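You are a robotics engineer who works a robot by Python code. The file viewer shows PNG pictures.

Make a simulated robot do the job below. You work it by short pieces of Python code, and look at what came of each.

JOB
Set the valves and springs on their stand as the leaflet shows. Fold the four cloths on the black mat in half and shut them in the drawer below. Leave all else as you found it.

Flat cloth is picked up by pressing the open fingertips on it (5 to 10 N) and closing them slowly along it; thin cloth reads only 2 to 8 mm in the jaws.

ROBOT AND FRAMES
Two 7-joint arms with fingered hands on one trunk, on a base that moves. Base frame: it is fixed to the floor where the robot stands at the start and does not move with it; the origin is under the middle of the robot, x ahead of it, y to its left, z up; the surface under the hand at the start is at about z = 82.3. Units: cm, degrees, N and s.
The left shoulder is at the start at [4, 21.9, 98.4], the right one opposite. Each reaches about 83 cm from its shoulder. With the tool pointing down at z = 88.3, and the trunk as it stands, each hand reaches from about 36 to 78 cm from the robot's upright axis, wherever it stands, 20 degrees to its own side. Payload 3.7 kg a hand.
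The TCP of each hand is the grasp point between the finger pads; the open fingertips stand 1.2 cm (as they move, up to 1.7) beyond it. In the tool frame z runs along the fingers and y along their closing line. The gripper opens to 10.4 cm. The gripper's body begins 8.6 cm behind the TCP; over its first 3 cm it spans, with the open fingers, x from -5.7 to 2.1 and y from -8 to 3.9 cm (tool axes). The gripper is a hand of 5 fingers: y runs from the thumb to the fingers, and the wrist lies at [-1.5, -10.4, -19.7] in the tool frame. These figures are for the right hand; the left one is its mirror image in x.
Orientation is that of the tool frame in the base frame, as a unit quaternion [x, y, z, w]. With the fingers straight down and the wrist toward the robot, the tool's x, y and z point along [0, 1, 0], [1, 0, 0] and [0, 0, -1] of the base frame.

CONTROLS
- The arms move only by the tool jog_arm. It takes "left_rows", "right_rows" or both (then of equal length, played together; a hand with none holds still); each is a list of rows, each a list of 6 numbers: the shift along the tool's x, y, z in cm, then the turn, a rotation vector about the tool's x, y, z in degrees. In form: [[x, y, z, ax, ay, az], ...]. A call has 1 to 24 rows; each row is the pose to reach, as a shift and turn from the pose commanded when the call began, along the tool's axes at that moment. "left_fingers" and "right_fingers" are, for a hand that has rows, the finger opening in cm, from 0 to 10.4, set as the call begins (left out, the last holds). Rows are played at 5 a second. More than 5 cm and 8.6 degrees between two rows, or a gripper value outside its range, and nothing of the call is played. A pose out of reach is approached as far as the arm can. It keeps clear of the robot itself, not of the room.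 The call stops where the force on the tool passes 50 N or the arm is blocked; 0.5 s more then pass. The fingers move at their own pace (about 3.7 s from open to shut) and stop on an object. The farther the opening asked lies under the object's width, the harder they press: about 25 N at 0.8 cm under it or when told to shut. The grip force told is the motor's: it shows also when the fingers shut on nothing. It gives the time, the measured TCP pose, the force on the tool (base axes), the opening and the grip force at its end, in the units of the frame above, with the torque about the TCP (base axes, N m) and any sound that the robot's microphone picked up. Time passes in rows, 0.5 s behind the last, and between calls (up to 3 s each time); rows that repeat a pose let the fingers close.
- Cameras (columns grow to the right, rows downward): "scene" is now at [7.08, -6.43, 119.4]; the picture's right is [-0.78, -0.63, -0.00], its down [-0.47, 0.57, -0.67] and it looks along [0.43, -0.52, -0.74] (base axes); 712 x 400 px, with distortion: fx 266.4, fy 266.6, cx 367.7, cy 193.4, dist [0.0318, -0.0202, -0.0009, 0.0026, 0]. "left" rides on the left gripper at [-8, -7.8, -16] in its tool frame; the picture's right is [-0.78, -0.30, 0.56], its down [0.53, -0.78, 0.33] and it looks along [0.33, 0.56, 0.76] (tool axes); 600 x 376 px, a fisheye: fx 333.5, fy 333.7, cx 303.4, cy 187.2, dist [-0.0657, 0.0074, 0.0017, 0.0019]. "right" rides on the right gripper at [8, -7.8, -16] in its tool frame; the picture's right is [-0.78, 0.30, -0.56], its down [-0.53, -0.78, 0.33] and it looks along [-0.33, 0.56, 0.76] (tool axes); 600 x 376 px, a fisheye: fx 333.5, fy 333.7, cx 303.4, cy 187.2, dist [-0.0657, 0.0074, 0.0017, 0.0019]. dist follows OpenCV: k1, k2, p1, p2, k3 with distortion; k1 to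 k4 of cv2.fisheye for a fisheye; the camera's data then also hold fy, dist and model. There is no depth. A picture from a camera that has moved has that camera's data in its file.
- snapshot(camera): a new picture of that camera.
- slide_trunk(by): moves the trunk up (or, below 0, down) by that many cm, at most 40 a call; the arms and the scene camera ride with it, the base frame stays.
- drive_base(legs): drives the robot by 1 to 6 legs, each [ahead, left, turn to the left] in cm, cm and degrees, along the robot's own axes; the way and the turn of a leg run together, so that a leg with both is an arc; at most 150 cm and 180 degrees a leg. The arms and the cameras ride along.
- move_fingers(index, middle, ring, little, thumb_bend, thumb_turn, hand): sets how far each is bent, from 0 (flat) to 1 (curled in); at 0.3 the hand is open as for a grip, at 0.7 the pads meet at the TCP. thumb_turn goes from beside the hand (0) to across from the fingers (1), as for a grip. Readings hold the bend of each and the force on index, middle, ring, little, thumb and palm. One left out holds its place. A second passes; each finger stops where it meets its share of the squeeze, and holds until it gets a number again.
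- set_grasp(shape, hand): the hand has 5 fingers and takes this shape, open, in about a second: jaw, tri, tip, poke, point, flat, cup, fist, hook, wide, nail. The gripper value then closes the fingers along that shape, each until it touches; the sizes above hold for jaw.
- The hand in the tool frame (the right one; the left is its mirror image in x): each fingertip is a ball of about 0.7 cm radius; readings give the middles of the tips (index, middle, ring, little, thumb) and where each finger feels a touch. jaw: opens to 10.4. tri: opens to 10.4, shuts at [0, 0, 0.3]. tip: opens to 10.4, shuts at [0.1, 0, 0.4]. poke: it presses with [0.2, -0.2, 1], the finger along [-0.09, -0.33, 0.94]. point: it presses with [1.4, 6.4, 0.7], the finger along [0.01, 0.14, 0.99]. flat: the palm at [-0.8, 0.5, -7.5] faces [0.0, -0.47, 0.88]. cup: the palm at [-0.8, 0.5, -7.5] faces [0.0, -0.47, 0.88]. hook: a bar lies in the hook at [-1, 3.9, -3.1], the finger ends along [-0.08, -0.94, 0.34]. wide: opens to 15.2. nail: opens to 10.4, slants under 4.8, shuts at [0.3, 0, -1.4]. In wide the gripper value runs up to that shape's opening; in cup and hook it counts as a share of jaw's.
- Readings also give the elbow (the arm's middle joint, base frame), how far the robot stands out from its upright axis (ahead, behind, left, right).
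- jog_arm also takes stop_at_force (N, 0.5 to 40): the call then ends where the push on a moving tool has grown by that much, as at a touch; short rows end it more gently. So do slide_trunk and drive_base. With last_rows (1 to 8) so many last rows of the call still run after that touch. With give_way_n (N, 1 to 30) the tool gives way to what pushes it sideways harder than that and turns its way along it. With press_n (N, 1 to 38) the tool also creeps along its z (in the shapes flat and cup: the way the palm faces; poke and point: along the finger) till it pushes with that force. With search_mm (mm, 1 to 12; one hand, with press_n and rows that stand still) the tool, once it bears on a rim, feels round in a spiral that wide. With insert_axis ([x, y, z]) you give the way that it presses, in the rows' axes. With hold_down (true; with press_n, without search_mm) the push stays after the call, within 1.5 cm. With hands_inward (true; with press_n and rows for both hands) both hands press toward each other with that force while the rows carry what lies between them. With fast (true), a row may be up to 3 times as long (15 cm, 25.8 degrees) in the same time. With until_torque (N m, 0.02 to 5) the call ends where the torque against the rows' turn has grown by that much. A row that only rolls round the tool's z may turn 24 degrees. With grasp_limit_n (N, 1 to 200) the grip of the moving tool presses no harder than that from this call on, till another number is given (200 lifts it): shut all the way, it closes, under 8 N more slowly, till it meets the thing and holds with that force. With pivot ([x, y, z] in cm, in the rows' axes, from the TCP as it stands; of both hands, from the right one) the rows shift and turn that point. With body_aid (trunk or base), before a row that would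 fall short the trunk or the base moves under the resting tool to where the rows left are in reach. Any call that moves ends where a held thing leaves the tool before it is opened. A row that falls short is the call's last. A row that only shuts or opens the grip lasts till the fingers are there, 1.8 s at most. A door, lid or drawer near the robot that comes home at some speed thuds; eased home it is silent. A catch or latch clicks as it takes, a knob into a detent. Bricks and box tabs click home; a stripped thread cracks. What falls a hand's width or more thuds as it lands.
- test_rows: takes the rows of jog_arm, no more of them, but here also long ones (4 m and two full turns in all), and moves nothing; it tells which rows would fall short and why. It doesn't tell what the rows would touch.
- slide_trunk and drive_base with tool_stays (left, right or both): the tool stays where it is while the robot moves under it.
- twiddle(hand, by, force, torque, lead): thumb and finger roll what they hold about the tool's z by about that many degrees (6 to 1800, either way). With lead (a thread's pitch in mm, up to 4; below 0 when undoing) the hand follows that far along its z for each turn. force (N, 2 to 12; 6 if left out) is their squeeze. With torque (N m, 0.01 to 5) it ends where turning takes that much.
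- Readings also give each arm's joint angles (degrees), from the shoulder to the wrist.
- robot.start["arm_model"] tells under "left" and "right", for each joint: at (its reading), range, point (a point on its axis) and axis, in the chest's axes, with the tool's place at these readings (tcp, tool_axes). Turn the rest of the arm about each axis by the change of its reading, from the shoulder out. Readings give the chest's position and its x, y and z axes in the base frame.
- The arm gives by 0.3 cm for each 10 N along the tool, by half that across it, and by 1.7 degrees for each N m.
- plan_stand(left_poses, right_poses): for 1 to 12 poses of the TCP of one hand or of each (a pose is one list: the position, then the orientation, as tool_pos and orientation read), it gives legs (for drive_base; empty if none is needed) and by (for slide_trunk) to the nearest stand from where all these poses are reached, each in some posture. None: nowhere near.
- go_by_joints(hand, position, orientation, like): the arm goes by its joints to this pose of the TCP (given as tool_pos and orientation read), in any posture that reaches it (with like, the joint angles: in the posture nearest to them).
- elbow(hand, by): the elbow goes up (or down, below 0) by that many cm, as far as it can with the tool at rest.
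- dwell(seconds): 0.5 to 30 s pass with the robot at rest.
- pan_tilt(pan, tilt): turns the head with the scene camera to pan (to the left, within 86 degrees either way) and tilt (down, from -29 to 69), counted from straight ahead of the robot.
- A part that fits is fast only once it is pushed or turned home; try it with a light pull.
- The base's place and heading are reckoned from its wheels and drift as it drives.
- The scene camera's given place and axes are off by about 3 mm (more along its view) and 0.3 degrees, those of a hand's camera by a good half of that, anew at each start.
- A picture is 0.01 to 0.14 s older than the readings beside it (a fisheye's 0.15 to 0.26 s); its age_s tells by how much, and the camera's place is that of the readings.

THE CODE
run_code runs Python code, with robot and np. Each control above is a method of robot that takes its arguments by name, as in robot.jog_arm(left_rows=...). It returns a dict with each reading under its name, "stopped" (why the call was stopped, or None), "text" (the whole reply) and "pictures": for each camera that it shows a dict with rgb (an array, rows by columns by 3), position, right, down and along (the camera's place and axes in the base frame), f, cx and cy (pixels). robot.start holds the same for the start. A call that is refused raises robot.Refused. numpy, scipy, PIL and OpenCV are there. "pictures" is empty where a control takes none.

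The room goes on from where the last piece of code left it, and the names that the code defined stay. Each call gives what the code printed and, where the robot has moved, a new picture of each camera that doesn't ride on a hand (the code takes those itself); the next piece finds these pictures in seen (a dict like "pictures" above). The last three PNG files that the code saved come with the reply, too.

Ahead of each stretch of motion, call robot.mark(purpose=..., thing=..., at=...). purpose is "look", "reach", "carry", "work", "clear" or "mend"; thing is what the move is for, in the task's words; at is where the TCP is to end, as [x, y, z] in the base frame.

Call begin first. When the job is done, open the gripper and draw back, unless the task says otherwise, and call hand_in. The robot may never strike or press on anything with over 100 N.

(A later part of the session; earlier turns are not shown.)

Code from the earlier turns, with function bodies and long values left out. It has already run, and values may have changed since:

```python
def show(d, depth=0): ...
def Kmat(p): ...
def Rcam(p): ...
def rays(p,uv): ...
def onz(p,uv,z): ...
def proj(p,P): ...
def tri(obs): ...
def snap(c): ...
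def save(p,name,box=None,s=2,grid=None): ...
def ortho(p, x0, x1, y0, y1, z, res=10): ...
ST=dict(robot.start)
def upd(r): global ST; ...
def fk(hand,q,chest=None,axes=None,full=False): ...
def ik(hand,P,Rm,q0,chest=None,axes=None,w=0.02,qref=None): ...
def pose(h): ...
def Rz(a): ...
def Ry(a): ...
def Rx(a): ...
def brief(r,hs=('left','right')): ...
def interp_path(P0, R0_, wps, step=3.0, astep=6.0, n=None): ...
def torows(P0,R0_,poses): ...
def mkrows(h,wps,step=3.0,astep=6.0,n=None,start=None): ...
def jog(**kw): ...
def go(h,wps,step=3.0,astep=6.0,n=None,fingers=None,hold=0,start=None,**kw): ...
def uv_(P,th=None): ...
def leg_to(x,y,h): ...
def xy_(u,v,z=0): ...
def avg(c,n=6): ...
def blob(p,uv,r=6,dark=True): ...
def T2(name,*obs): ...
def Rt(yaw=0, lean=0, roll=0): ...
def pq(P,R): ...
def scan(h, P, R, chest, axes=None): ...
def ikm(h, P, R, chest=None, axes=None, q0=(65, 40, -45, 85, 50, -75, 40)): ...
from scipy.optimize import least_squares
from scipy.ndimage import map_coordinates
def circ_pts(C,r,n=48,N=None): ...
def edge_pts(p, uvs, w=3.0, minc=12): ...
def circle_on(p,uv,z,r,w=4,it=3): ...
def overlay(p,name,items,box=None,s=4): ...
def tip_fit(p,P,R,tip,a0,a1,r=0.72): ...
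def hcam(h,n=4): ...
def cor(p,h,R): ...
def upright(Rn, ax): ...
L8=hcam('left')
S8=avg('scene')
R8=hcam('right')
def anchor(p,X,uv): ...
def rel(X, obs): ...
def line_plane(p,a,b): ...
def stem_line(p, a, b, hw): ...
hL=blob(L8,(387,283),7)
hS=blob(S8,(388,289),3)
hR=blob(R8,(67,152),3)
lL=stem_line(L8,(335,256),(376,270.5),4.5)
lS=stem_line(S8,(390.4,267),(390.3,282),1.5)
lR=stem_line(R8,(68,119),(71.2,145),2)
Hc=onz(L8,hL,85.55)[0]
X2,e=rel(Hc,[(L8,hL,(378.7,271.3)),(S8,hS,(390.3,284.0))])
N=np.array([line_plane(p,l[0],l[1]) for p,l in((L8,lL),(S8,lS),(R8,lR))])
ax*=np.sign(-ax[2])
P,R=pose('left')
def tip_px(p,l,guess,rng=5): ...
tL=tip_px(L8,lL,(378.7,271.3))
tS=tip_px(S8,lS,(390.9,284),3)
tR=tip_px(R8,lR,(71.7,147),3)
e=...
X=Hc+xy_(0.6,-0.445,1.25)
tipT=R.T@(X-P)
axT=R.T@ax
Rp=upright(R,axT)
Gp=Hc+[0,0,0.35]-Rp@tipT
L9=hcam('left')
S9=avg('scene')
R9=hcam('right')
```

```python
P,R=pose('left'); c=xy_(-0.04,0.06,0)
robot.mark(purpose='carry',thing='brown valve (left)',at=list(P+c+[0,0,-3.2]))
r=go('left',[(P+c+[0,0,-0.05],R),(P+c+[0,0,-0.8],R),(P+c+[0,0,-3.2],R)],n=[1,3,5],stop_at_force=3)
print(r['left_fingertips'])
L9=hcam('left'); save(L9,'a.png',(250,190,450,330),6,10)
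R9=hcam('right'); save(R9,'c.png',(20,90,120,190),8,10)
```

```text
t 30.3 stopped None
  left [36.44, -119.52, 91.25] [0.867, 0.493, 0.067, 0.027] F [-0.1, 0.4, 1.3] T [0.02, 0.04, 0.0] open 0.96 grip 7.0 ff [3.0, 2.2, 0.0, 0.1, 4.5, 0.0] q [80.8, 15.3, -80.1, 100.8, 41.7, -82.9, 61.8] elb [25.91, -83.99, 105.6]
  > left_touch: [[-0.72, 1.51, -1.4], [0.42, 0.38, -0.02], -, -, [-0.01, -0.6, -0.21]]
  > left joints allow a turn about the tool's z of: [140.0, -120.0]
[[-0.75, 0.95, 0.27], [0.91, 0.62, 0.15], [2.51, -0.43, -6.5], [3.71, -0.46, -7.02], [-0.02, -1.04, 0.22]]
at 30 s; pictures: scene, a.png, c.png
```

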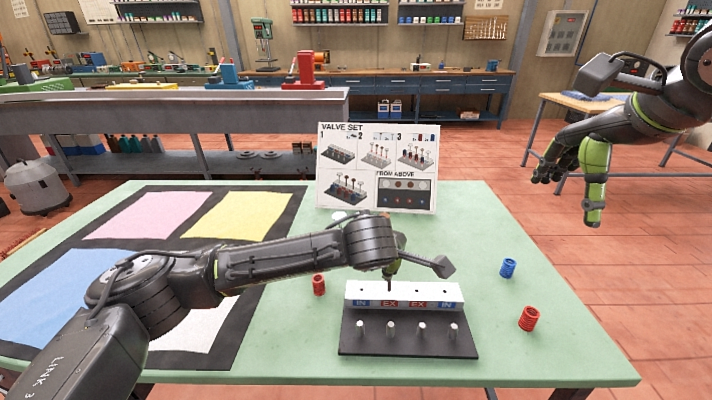

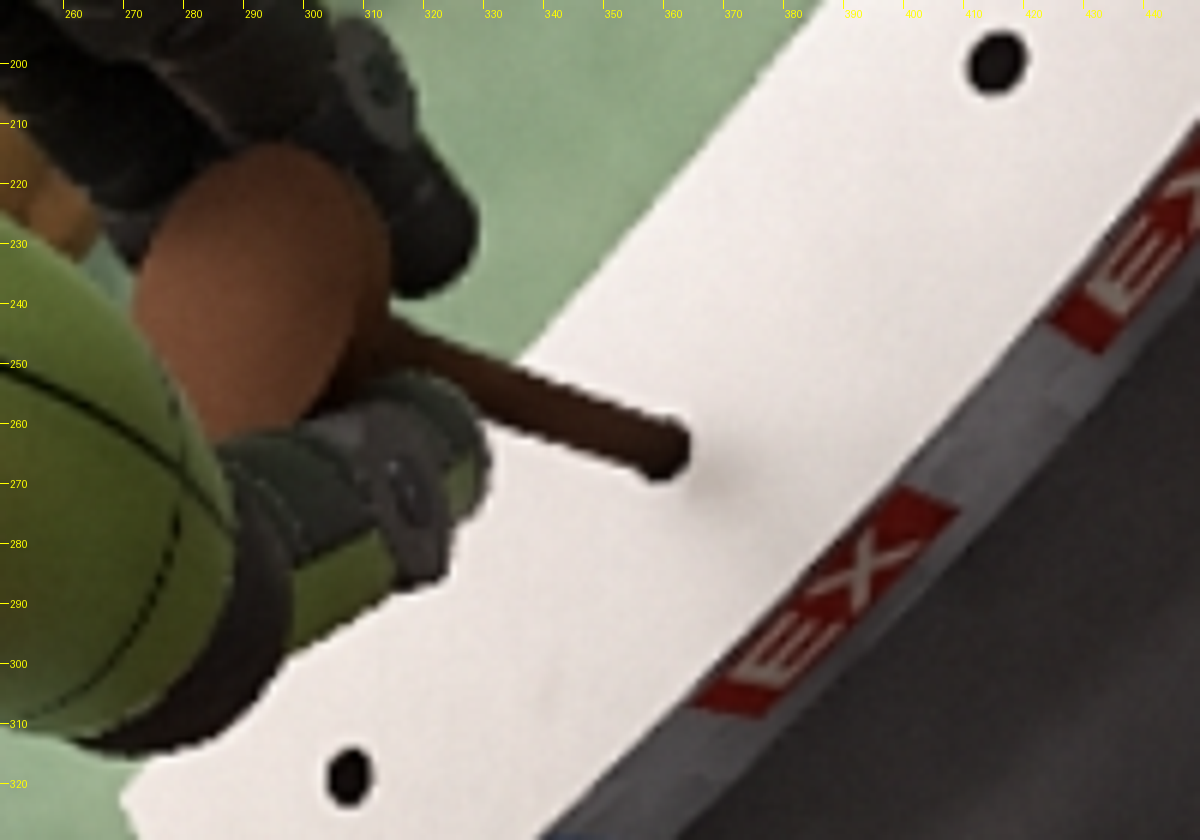

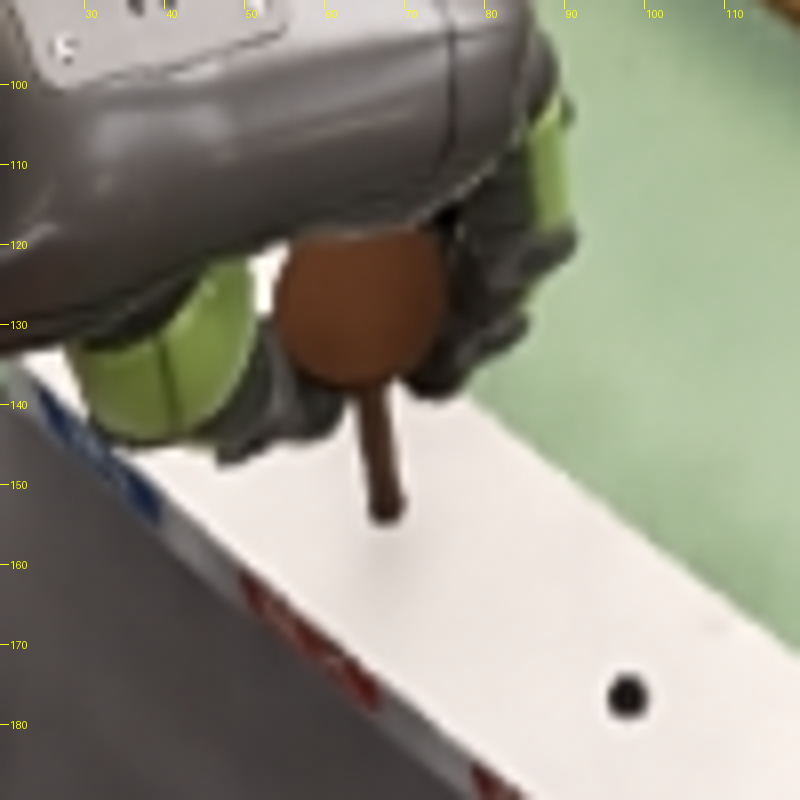

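```python
P,R=pose('left'); Rg=Rt(-20)
V1=xy_(77.52,-98.38,92.55)
robot.mark(purpose='clear',thing='brown valve (left)',at=list(P+[0,0,6]))
rows=[[0,0,0,0,0,0]]+mkrows('left',[(P+[0,0,5.5],R,2.0)])
A=V1+[0,0,3.2]-Rg@np.array([-0.05,0.08,0])
rows=[[0,0,0,0,0,0]]+mkrows('left',[(P+[0,0,5.0],R,1.8),(P*0.85+A*0.15+[0,0,6],R,3),(P*0.2+A*0.8+[0,0,3],Rg,3),(A,Rg,2.2)])
r=jog(left_rows=rows,left_fingers=6.0)
La=hcam('left'); save(La,'a.png',(200,60,560,376),3)
C,rr,E=circle_on(La,proj(La,V1)[0],92.55,2.0,5); print(uv_(C),rr,La['R'].T@(C-La['P']))
C2,rr,E=circle_on(La,proj(La,V1+xy_(0,-6))[0],92.55,2.0,5); print(uv_(C2),rr,np.linalg.norm(C2-C))
Sa=avg('scene'); Ra=hcam('right'); save(Ra,'c.png',(0,0,200,200),5,10)
```

```text
t 34.6 stopped None
  left [57.31, -111.35, 95.83] [0.87, 0.492, 0.003, -0.002] F [0.3, 0.3, -0.4] T [-0.05, 0.01, -0.02] open 5.97 grip 0.1 ff [0.0, 0.0, 0.0, 0.0, 0.1, 0.0] q [87.0, 10.0, -66.9, 43.7, 63.8, -66.7, 11.4] elb [26.19, -86.9, 109.7]
  > left joints allow a turn about the tool's z of: [20.0, -60.0]
[ 77.51 -98.37  92.55] 2.077472022680966 [-0.03  0.01  3.28]
[  77.54 -104.4    92.55] 2.023784690159605 6.0246192939962535
at 35 s; pictures: scene, a.png, c.png
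```

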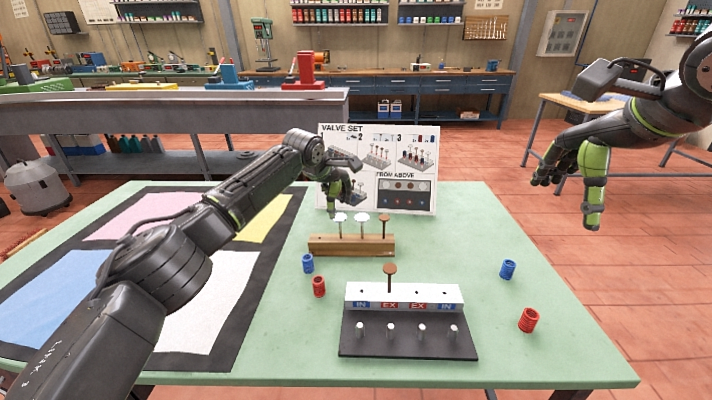

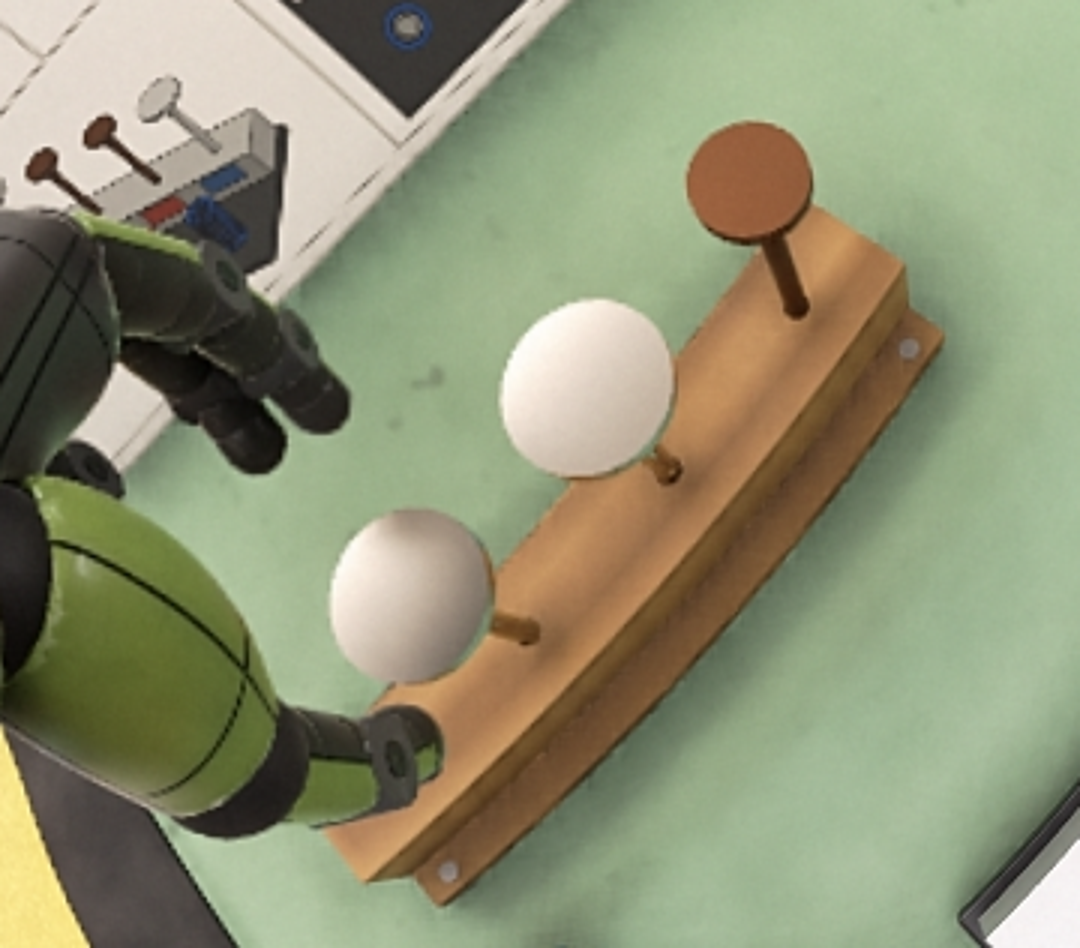

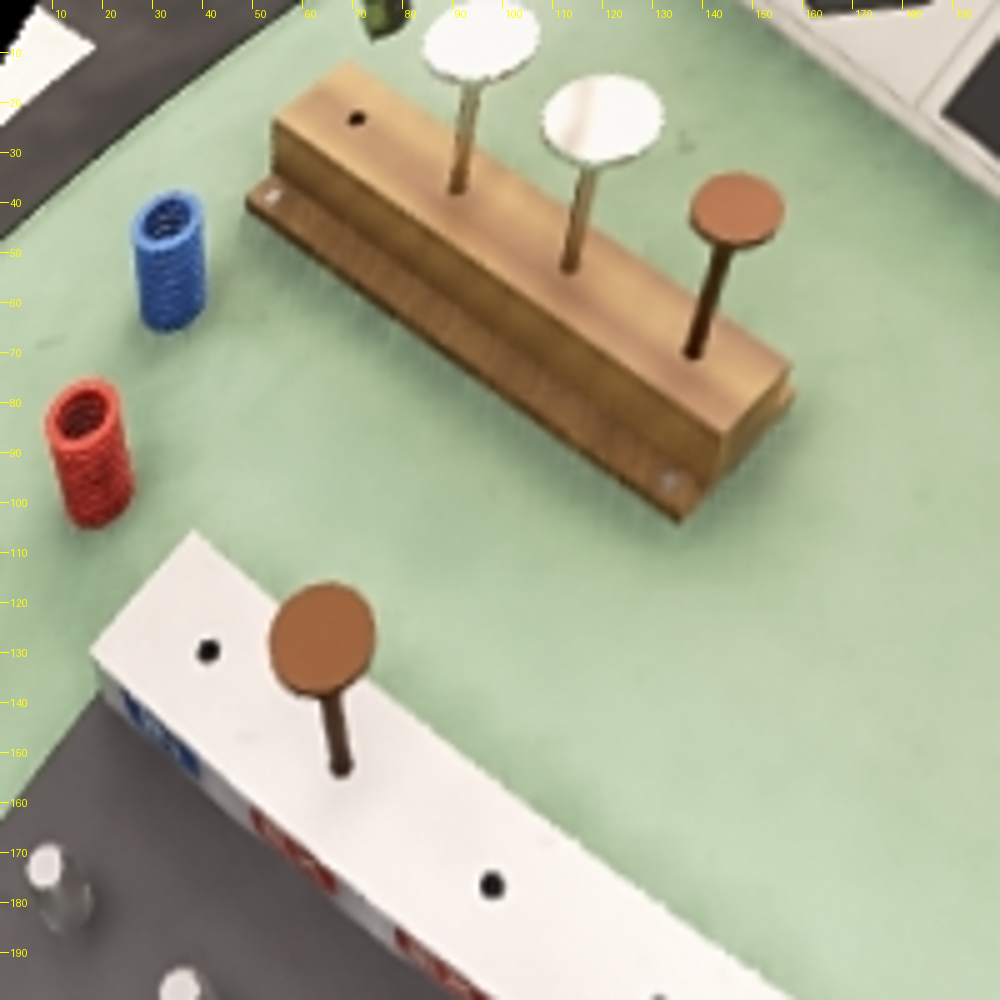

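```python
G=np.array([C[0],C[1],90.85])-Rg@np.array([-0.05,0.05,0])
robot.mark(purpose='reach',thing='silver valve (left)',at=list(G))
r=go('left',[(G,Rg)],step=1.25)
r=jog(left_rows=[[0,0,0,0,0,0]]*2,left_fingers=0,grasp_limit_n=10)
print(r['left_fingertips'])
Lb=hcam('left'); save(Lb,'a.png',(230,160,430,320),6,10)
```

```text
t 35.9 stopped None
  left [57.29, -111.29, 90.77] [0.87, 0.492, 0.001, 0.002] F [-0.1, 0.0, 0.0] T [0.0, 0.0, 0.01] open 5.97 grip 0.1 ff [0.0, 0.0, 0.0, 0.0, 0.0, 0.1] q [83.0, 11.3, -70.4, 45.3, 64.3, -61.3, 13.0] elb [26.09, -86.18, 107.3]
  > left joints allow a turn about the tool's z of: [20.0, -60.0]
t 38.8 stopped None
  left [57.27, -111.25, 90.74] [0.87, 0.492, 0.0, 0.001] F [-0.2, 0.3, -0.2] T [0.0, 0.04, 0.0] open 1.35 grip 6.9 ff [5.9, 1.5, 0.2, 0.0, 7.6, 0.0] q [83.0, 11.4, -70.4, 45.3, 64.3, -61.3, 13.0] elb [26.09, -86.18, 107.3]
  > left_mean force: [0.07, 0.07, -0.22]
  > left_touch: [[-0.89, 1.85, -1.58], [0.56, 1.89, -1.54], -, -, [-0.13, -2.04, -1.76]]
  > right_mean force: [0.08, -0.03, -0.02]
  > left joints allow a turn about the tool's z of: [20.0, -60.0]
[[-0.9, 1.22, 0.37], [0.86, 0.5, 0.21], [2.48, -0.69, -6.09], [3.65, -0.79, -6.63], [-0.04, -1.72, 0.18]]
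at 39 s; pictures: scene, a.png
```

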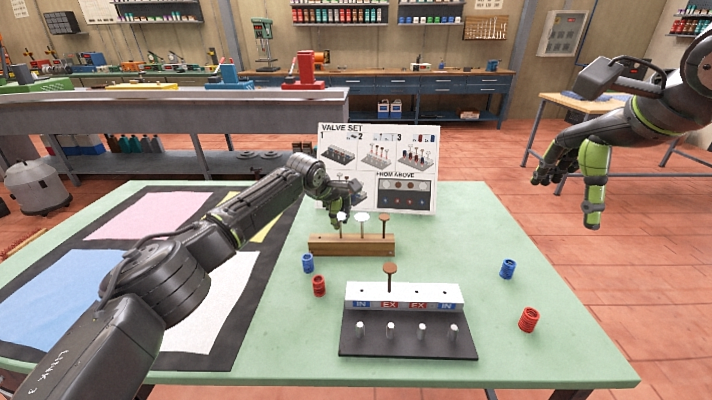

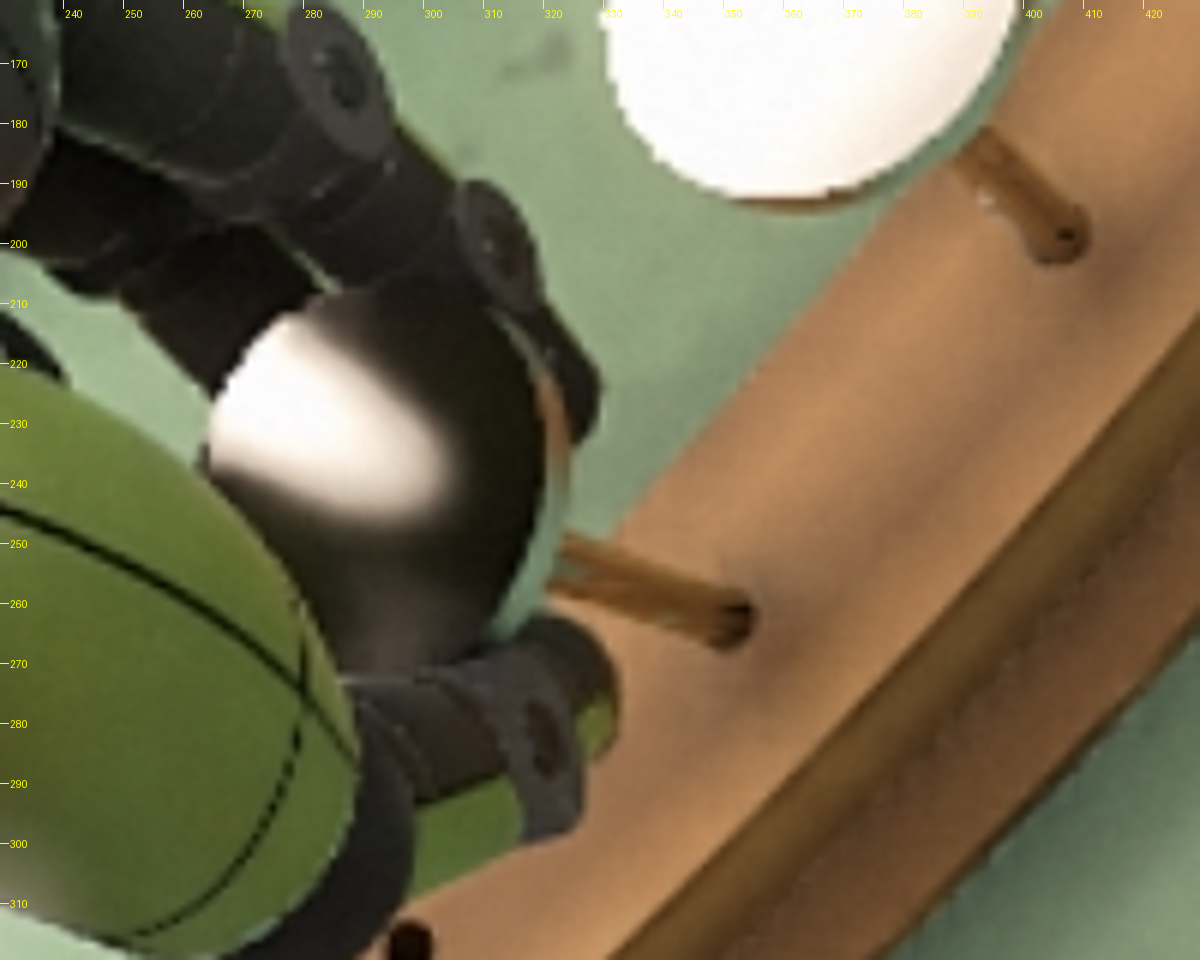

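```python
P,R=pose('left')
H0=xy_(58.8,-104.6,85.55)
Gp=H0+[0,0,1.6+8.3]
robot.mark(purpose='carry',thing='silver valve (left)',at=list(Gp))
r=go('left',[(P+[0,0,0.7],R,0.7),(P+[0,0,4.5],R,1.3),(P*0.9+Gp*0.1+[0,0,5.8],R,2.5),(P*0.1+Gp*0.9+[0,0,1.5],Rg,2.8),(Gp,Rg,1.5)])
print(r['left_fingertips'])
L8=hcam('left'); save(L8,'a.png',(250,190,450,330),6,10)
S8=avg('scene'); save(S8,'b.png',(330,230,400,300),12,10)
R8=hcam('right'); save(R8,'c.png',(0,60,110,170),8,10)
```

```text
t 42.1 stopped None
  left [37.78, -113.86, 95.52] [0.87, 0.493, 0.0, 0.001] F [0.1, 0.0, -0.8] T [0.0, 0.01, 0.01] open 1.32 grip 10.0 ff [9.0, 3.4, 0.0, 0.0, 11.8, 0.0] q [83.6, 24.5, -72.8, 101.4, 56.9, -83.2, 53.2] elb [25.69, -79.0, 107.7]
  > left_touch: [[-0.77, 1.89, -1.65], [0.68, 1.93, -1.54], -, -, [-0.1, -1.85, -1.74]]
  > left joints allow a turn about the tool's z of: [130.0, -130.0]
[[-0.78, 1.24, 0.34], [0.85, 0.47, 0.29], [2.52, -0.38, -6.57], [3.74, -0.54, -7.11], [-0.05, -1.71, 0.21]]
at 42 s; pictures: scene, a.png, b.png, c.png
```

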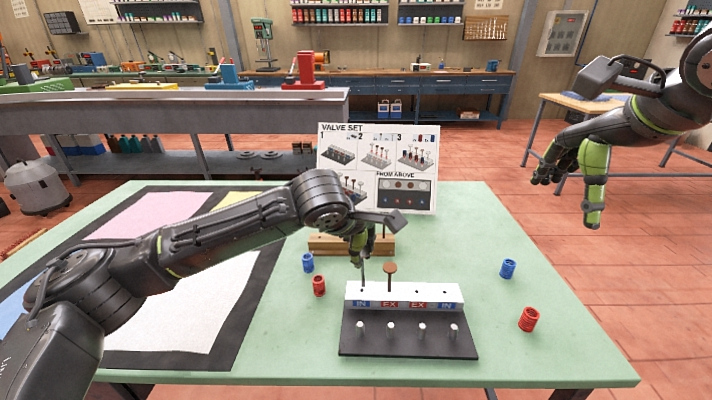

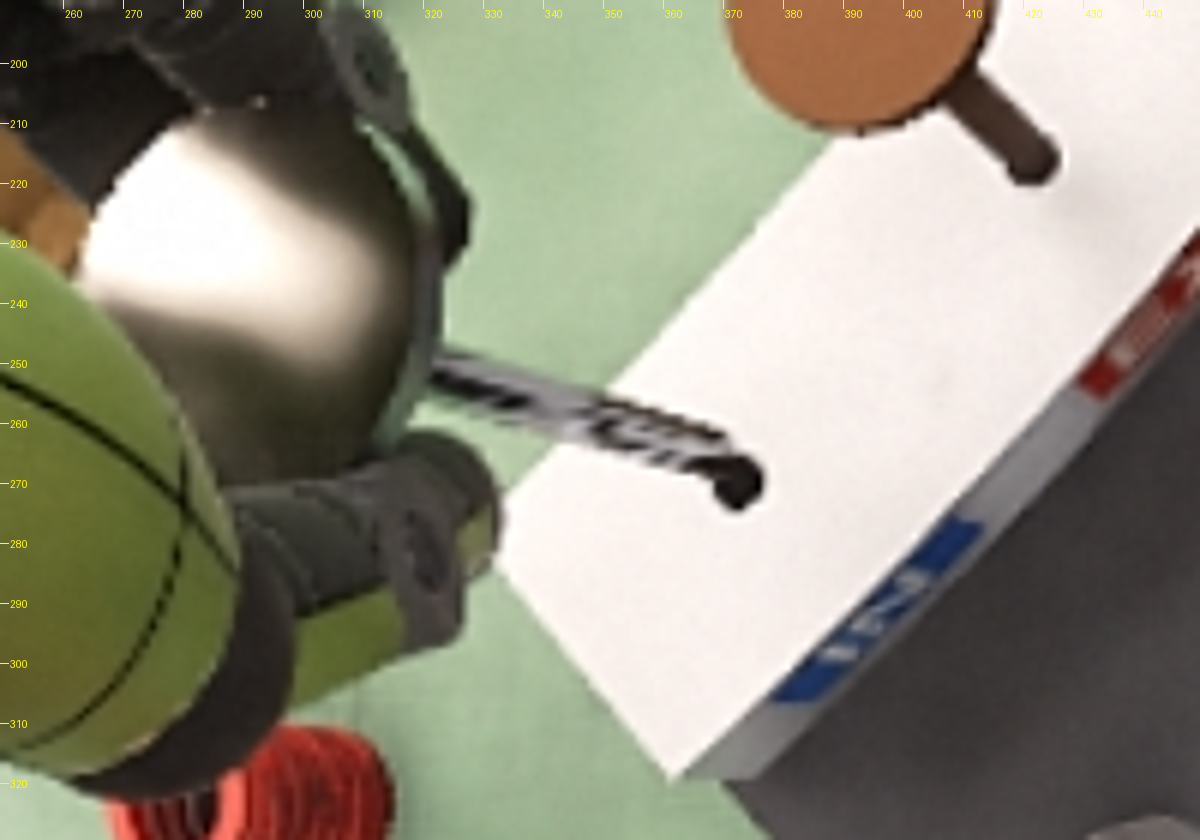

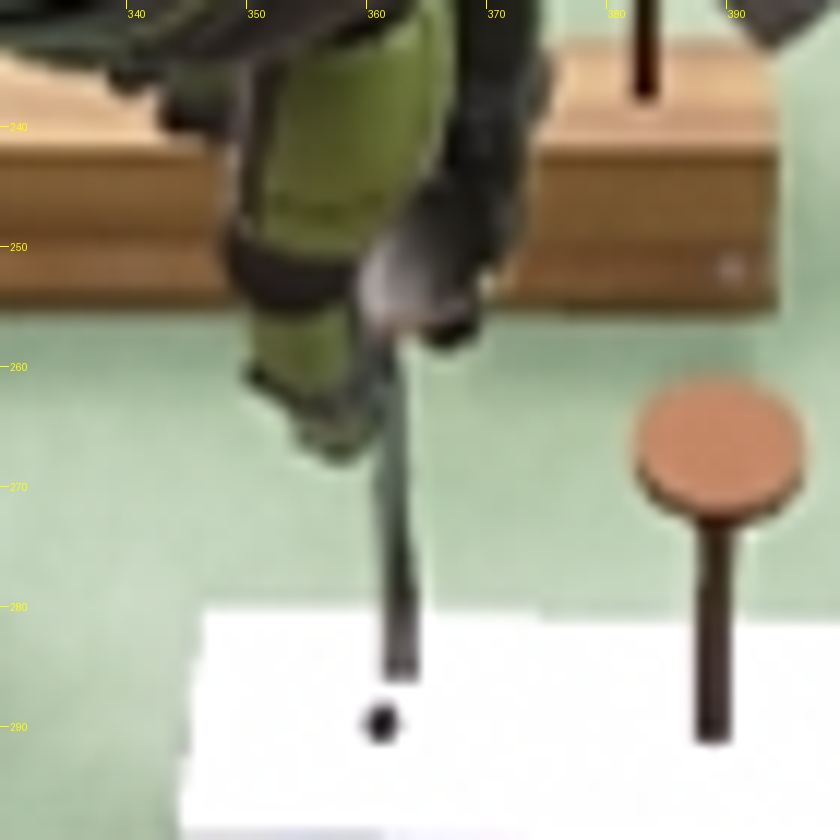

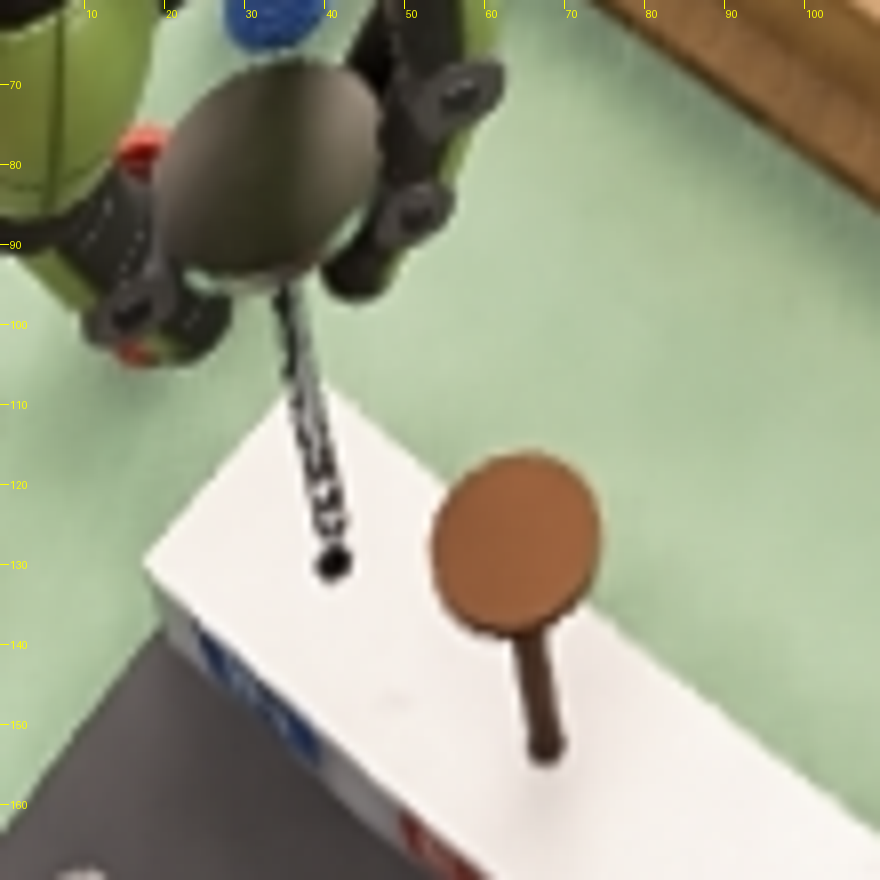

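```python
def stem_solve(Hc,obs):
    # obs: (p, hole px, line a, line b): where the stem's axis meets the hole's plane, and its direction
    N=[];D=[];W=[]
    for p,h,a,b in obs:
        q=anchor(p,Hc,h); n=line_plane(q,a,b); N.append(n); D.append(n@(q['position']-Hc)); W.append(30/np.linalg.norm(q['position']-Hc))
    N=np.array(N); D=np.array(D); W=np.array(W)
    ax=np.linalg.svd(N*W[:,None])[2][-1]; ax*=np.sign(-ax[2])
    o=np.linalg.lstsq(N[:,:2]*W[:,None],D*W,rcond=None)[0]
    print('offset',uv_([*o,0]),'res',N[:,:2]@o-D,'lean',np.degrees(uv_(ax)[:2]),np.degrees(N@ax))
    return np.array([*o,0]),ax
hL=np.array([372.3,269.8]); hS=blob(S8,(361,290),2); hR=blob(R8,(41,130),3); print(hS,hR)
Hc=onz(L8,hL,85.55)[0]; print(uv_(Hc))
lS=stem_line(S8,(362.2,270),(362.9,284.5),1.4); lR=stem_line(R8,(35.2,97),(40.5,125),2); print(lS,lR)
lL=(np.array([322.5,251.7]),np.array([367.5,264.8]))
o,ax=stem_solve(Hc,[(L8,hL,*lL),(S8,hS,*lS[:2]),(R8,hR,*lR[:2])])
X,e=rel(Hc,[(L8,hL,(367,264.7)),(S8,hS,(362.9,285.0)),(R8,hR,(40.6,125.3))]); print(uv_(X-Hc),e)
overlay(L8,'a.png',[(np.linspace(*lL,12),(255,0,0)),(hL,(0,255,0))],(310,235,390,285),14)
overlay(R8,'b.png',[(np.linspace(*lR[:2],12),(255,0,0)),(hR,(0,255,0))],(20,90,60,140),16)
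```

```text
[361.36 289.83] [ 41.27 129.7 ]
[  58.92 -104.53   85.55]
(array([362.08, 270.01]), array([363.22, 284.48]), np.float64(2.8827599644600053)) (array([35.38, 96.97]), array([ 40.77, 124.95]), np.float64(4.056277573837457))
offset [-0.23 -0.48  0.  ] res [-0.02  0.05  0.03] lean [-1.44 -2.14] [-0.17  0.52  0.27]
[-0.12 -0.33  1.77] [array([0.6, 0.5]), array([-0.2, -0.3]), array([0.3, 0.1])]
at 42 s; pictures: a.png, b.png
```

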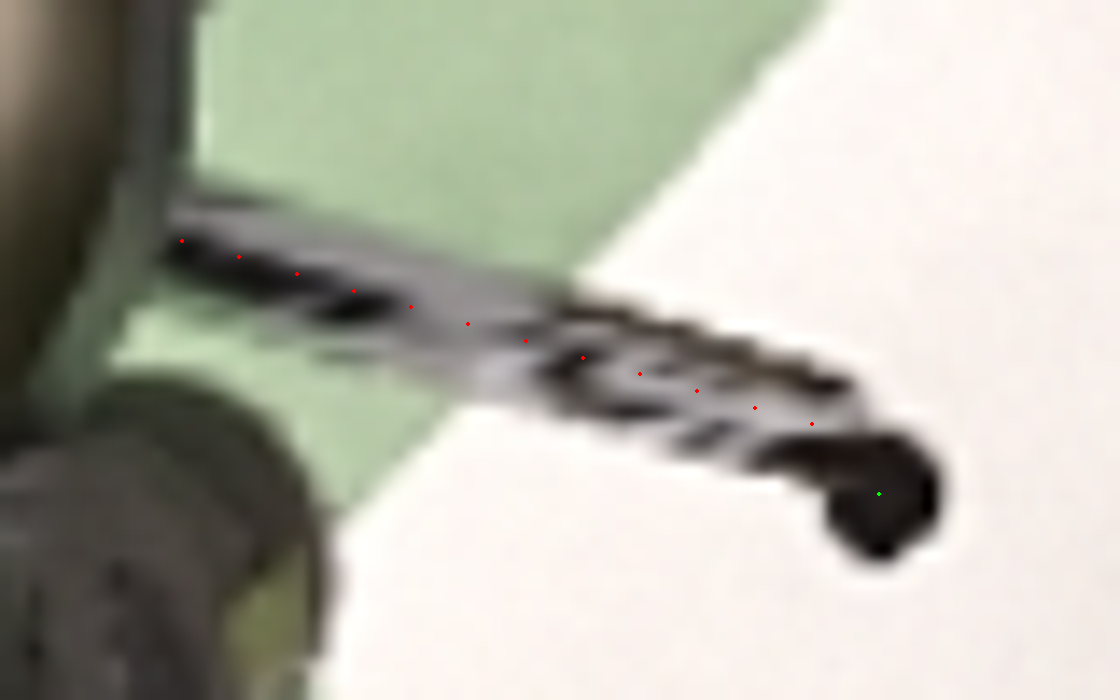

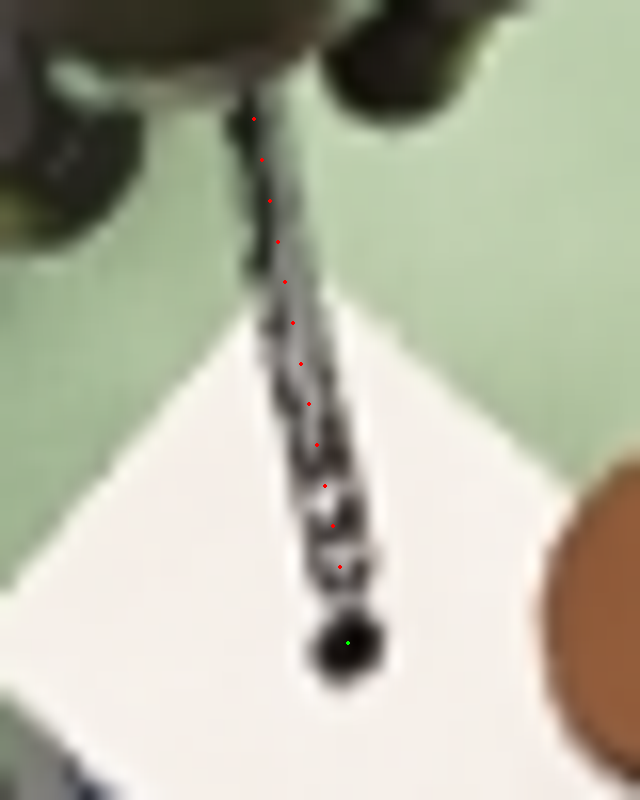

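```python
def to_mouth(h,Hc,off,lean,gap=0.35):
    P,R=pose(h); X=Hc+xy_(*off); ax=xy_(np.radians(lean[0]),np.radians(lean[1]),-1)
    tipT=R.T@(X-P); Rp=upright(R,R.T@ax); Gp=Hc+[0,0,gap]-Rp@tipT; print('tipT',tipT)
    robot.mark(purpose='carry',thing=THING,at=list(Gp))
    return go(h,[(Gp,Rp)],n=[3])
THING='silver valve (left)'
r=to_mouth('left',Hc,(-0.15,-0.37,1.75),(-1.0,-1.8))
L9=hcam('left'); save(L9,'a.png',(310,235,390,285),12,10)
S9=avg('scene'); save(S9,'b.png',(340,260,380,300),15,10)
R9=hcam('right'); save(R9,'c.png',(20,95,60,145),14,10)
```

```text
tipT [-0.33  0.06  8.22]
t 42.9 stopped None
  left [37.84, -113.82, 94.14] [0.87, 0.492, 0.017, -0.007] F [-0.1, 0.2, -1.0] T [-0.03, -0.03, 0.02] open 1.32 grip 10.2 ff [8.9, 3.4, 0.0, 0.0, 11.8, 0.1] q [82.8, 24.1, -74.4, 101.8, 54.4, -83.3, 53.5] elb [25.69, -79.18, 107.2]
  > left_touch: [[-0.83, 1.88, -1.77], [0.58, 1.78, -1.64], -, -, [-0.05, -1.96, -1.74]]
  > left joints allow a turn about the tool's z of: [130.0, -140.0]
at 43 s; pictures: scene, a.png, b.png, c.png
```

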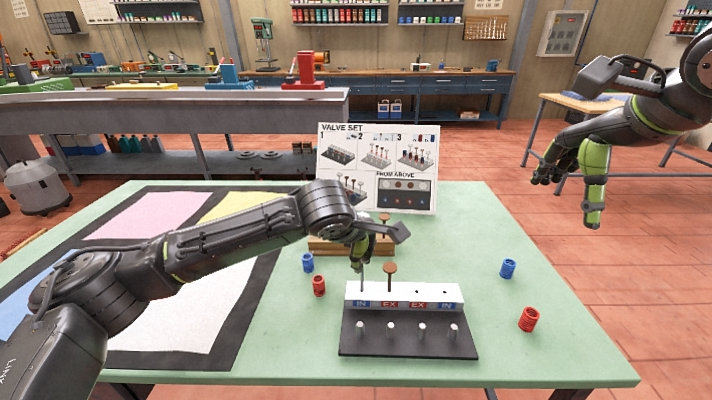

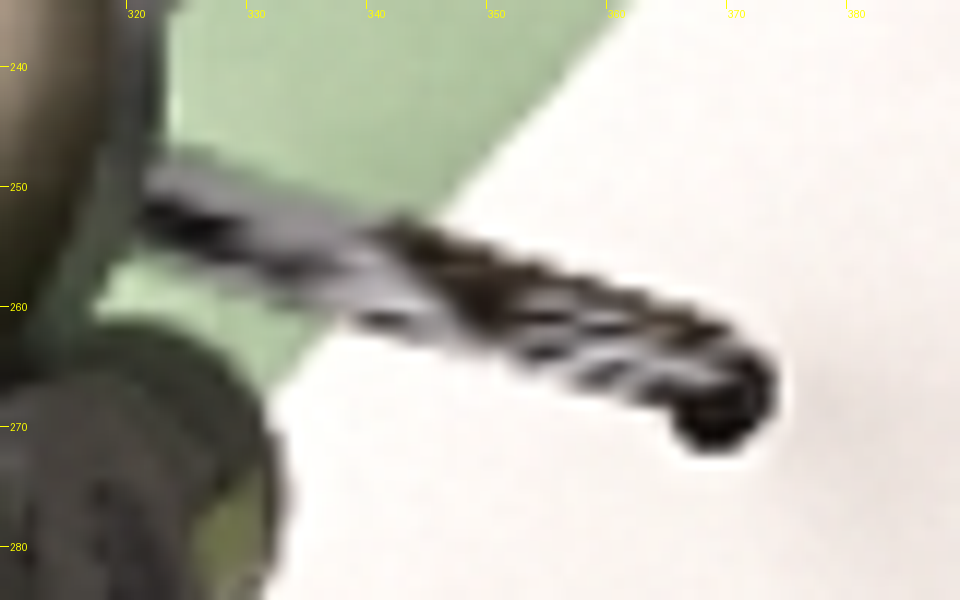

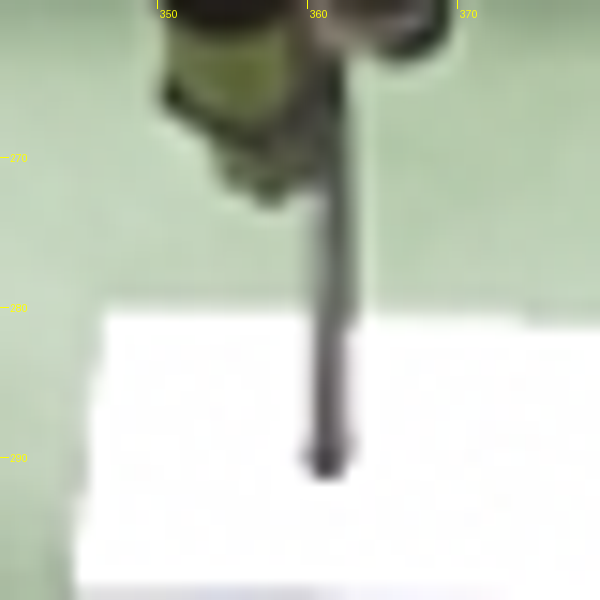

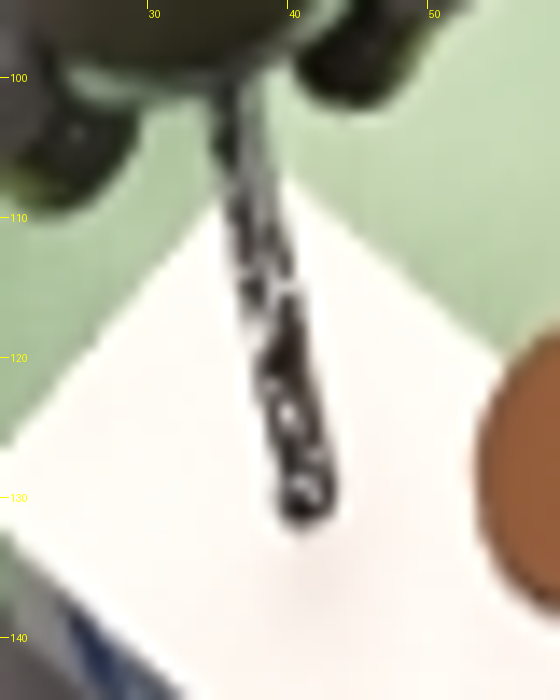

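```python
lS=stem_line(S9,(361.5,274),(361.4,287),1.4); lR=stem_line(R9,(36.3,102),(41,126),2); print(lS,lR)
o,ax=stem_solve(Hc,[(L9,np.array([369.7,267.6]),np.array([322.5,251.7]),np.array([367.5,264.9])),(S9,hS,*lS[:2]),(R9,hR,*lR[:2])])
def insert(h,c,depth=3.3):
    P,R=pose(h)
    robot.mark(purpose='carry',thing=THING,at=list(P+c+[0,0,-depth]))
    return go(h,[(P+c+[0,0,-0.05],R),(P+c+[0,0,-0.8],R),(P+c+[0,0,-depth],R)],n=[1,3,5],stop_at_force=3)
if np.linalg.norm(o)<0.25:
    r=insert('left',-o)
    L9=hcam('left'); save(L9,'a.png',(250,190,450,330),6,10)
    R9=hcam('right'); save(R9,'c.png',(0,70,110,180),8,10)
```

```text
(array([361.92, 274.  ]), array([361.42, 287.  ]), np.float64(2.6311819840117447)) (array([ 36.18, 102.02]), array([ 40.72, 126.06]), np.float64(4.017357728939098))
offset [ 0.06 -0.11  0.  ] res [ 0.04 -0.12 -0.07] lean [1.48 1.37] [ 0.29 -0.92 -0.58]
t 45.6 stopped stopped in row 9 (left hand): the force on the tool changed by as much as was asked; the commanded pose now lies on the row's line, as far along as the tool got
  left [37.8, -113.67, 91.07] [0.87, 0.492, 0.017, -0.006] F [0.0, 0.1, 0.4] T [-0.03, 0.0, 0.0] open 1.32 grip 9.9 ff [8.5, 3.3, 0.0, 0.0, 11.5, 0.1] q [79.4, 24.8, -76.0, 102.4, 51.0, -80.9, 54.3] elb [25.4, -78.82, 105.42]
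  > left_touch: [[-0.83, 1.93, -1.69], [0.6, 1.86, -1.52], -, -, [-0.07, -1.96, -1.73]]
  > left joints allow a turn about the tool's z of: [140.0, -140.0]
  > stopped in row 9 (left hand): the force on the tool changed by as much as was asked; the commanded pose now lies on the row's line, as far along as the tool got
at 46 s; pictures: scene, a.png, c.png
```

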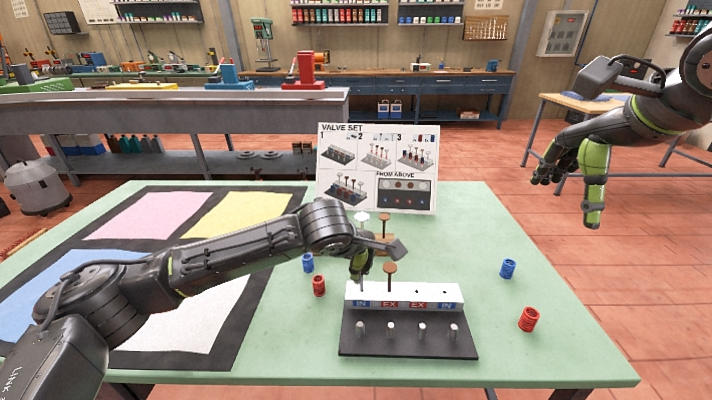

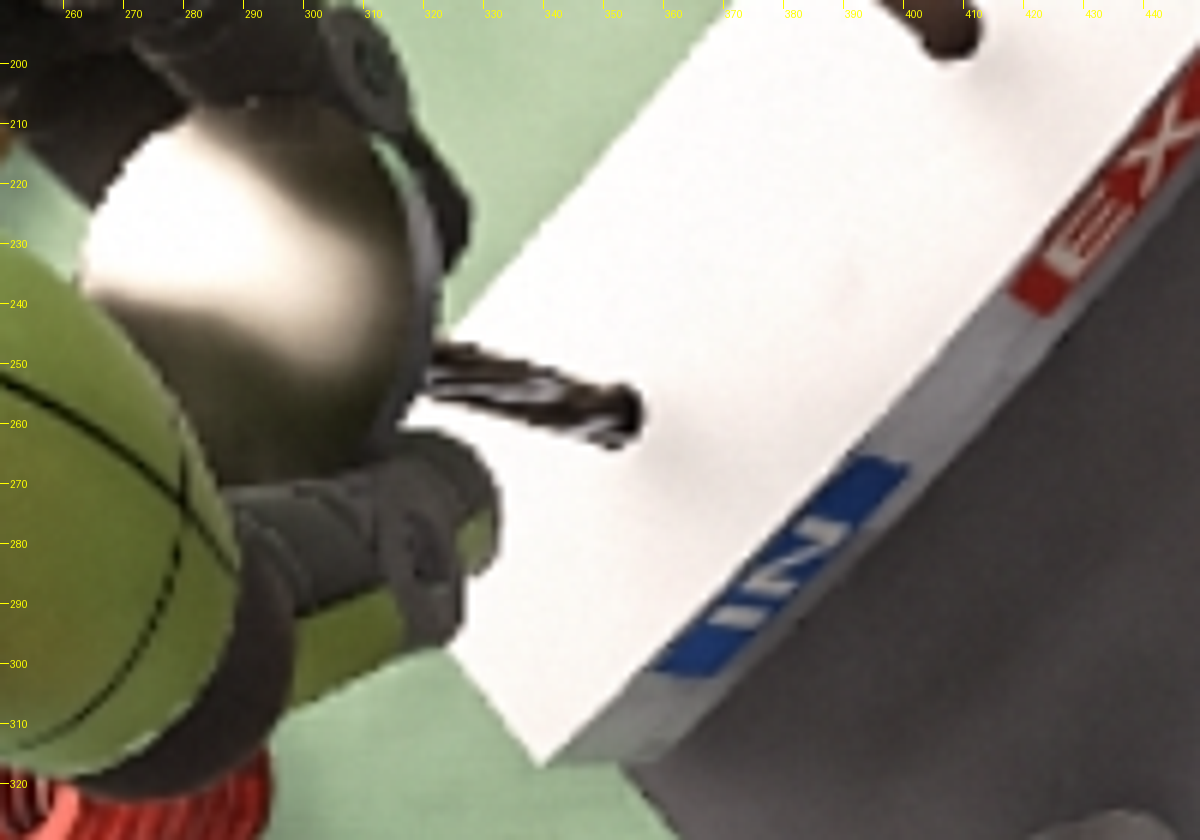

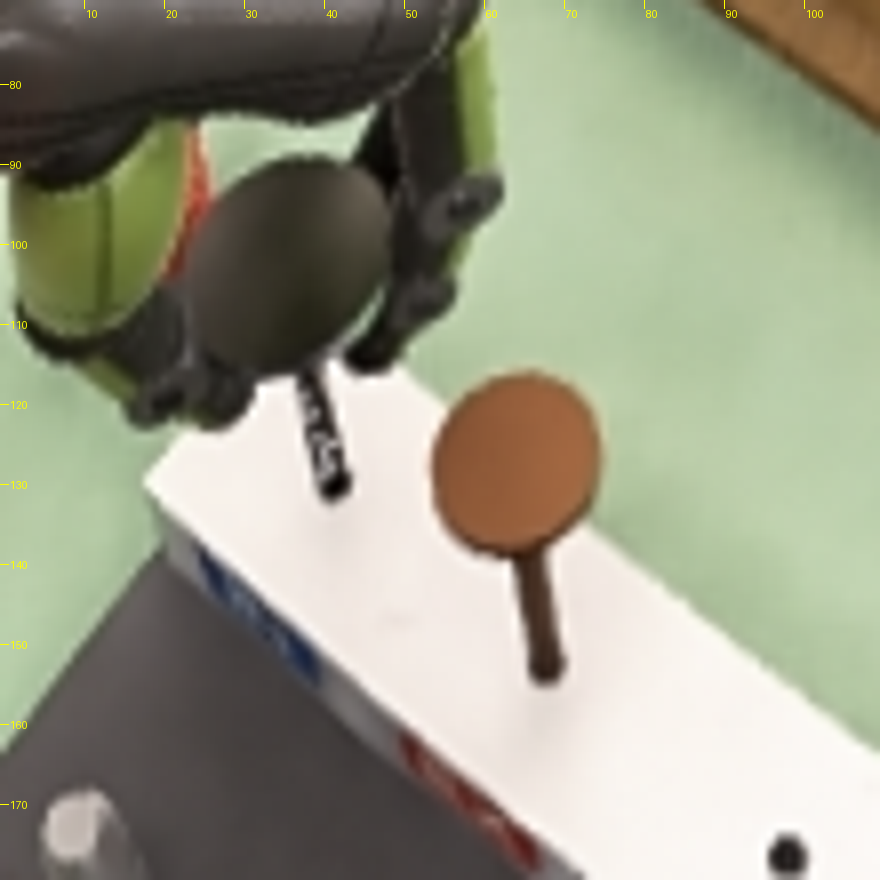

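```python
P,R=pose('left'); W=xy_(55,-85,99); Rw=Rt(-32)
robot.mark(purpose='clear',thing='silver valve (left)',at=list(W))
rows=[[0,0,0,0,0,0]]+mkrows('left',[(P+[0,0,5.0],R,1.7),(P*0.8+W*0.2+[0,0,5.5],R,3),(W,Rw,3.2)])
r=jog(left_rows=rows,left_fingers=6.0)
A=xy_(76.3,-111,101); Rr=Rt(20)
q1,e,m=ikm('right',A,Rr); print(q1,e,m)
q0=np.array(ST['right_joint angles'])
for f in np.linspace(0,1,9):
    p,T,pts,_=fk('right',q0+(q1-q0)*f,full=True); print(round(f,2),uv_(p),uv_(T[:,2]),uv_(pts[3]),uv_(pts[5]))
Lw=hcam('left'); save(Lw,'a.png')
Rw0=hcam('right')
```

```text
t 49.3 stopped None
  left [37.81, -93.81, 98.91] [0.917, 0.399, -0.002, 0.001] F [-0.2, 0.6, -0.3] T [-0.09, -0.05, -0.01] open 5.91 grip 0.1 ff [0.0, 0.0, 0.0, 0.0, 0.0, 0.1] q [78.4, 58.8, -59.6, 111.9, 80.0, -76.1, 19.1] elb [16.9, -62.2, 108.1]
  > left joints allow a turn about the tool's z of: [170.0, -170.0]
[ 94.74   8.6  -74.93  43.26  72.49 -68.22  14.99] 0.00018336895446240763 31.596706610284727
0.0 [  52.73 -133.53  114.28] [ 0. -0. -1.] [  16.62 -149.33  133.24] [  42.22 -134.99  133.97]
0.12 [  53.3  -146.81  116.43] [ 0.16  0.16 -0.97] [  11.95 -155.01  126.83] [  39.73 -148.94  134.09]
0.25 [  53.29 -156.18  112.09] [ 0.25  0.32 -0.91] [  10.75 -158.44  118.52] [  38.36 -159.6   128.39]
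0.38 [  55.74 -158.87  103.97] [ 0.26  0.48 -0.84] [  13.45 -159.29  110.31] [  40.78 -164.64  119.57]
0.5 [  61.01 -154.35   96.22] [ 0.18  0.59 -0.79] [  19.44 -157.51  104.19] [  47.29 -163.11  111.56]
0.62 [  67.25 -144.38   91.85] [ 0.05  0.63 -0.78] [  27.23 -153.26  101.53] [  55.87 -155.59  107.52]
0.75 [  72.26 -132.04   91.65] [-0.08  0.54 -0.84] [  34.83 -146.93  102.8 ] [  63.44 -143.79  108.52]
0.88 [  75.14 -120.34   94.9 ] [-0.12  0.32 -0.94] [  40.32 -139.08  107.4 ] [  67.5  -129.92  113.61]
1.0 [  76.3 -111.   101. ] [-0. -0. -1.] [  42.37 -130.41  113.88] [  67.   -115.98  120.73]
at 49 s; pictures: scene, a.png
```

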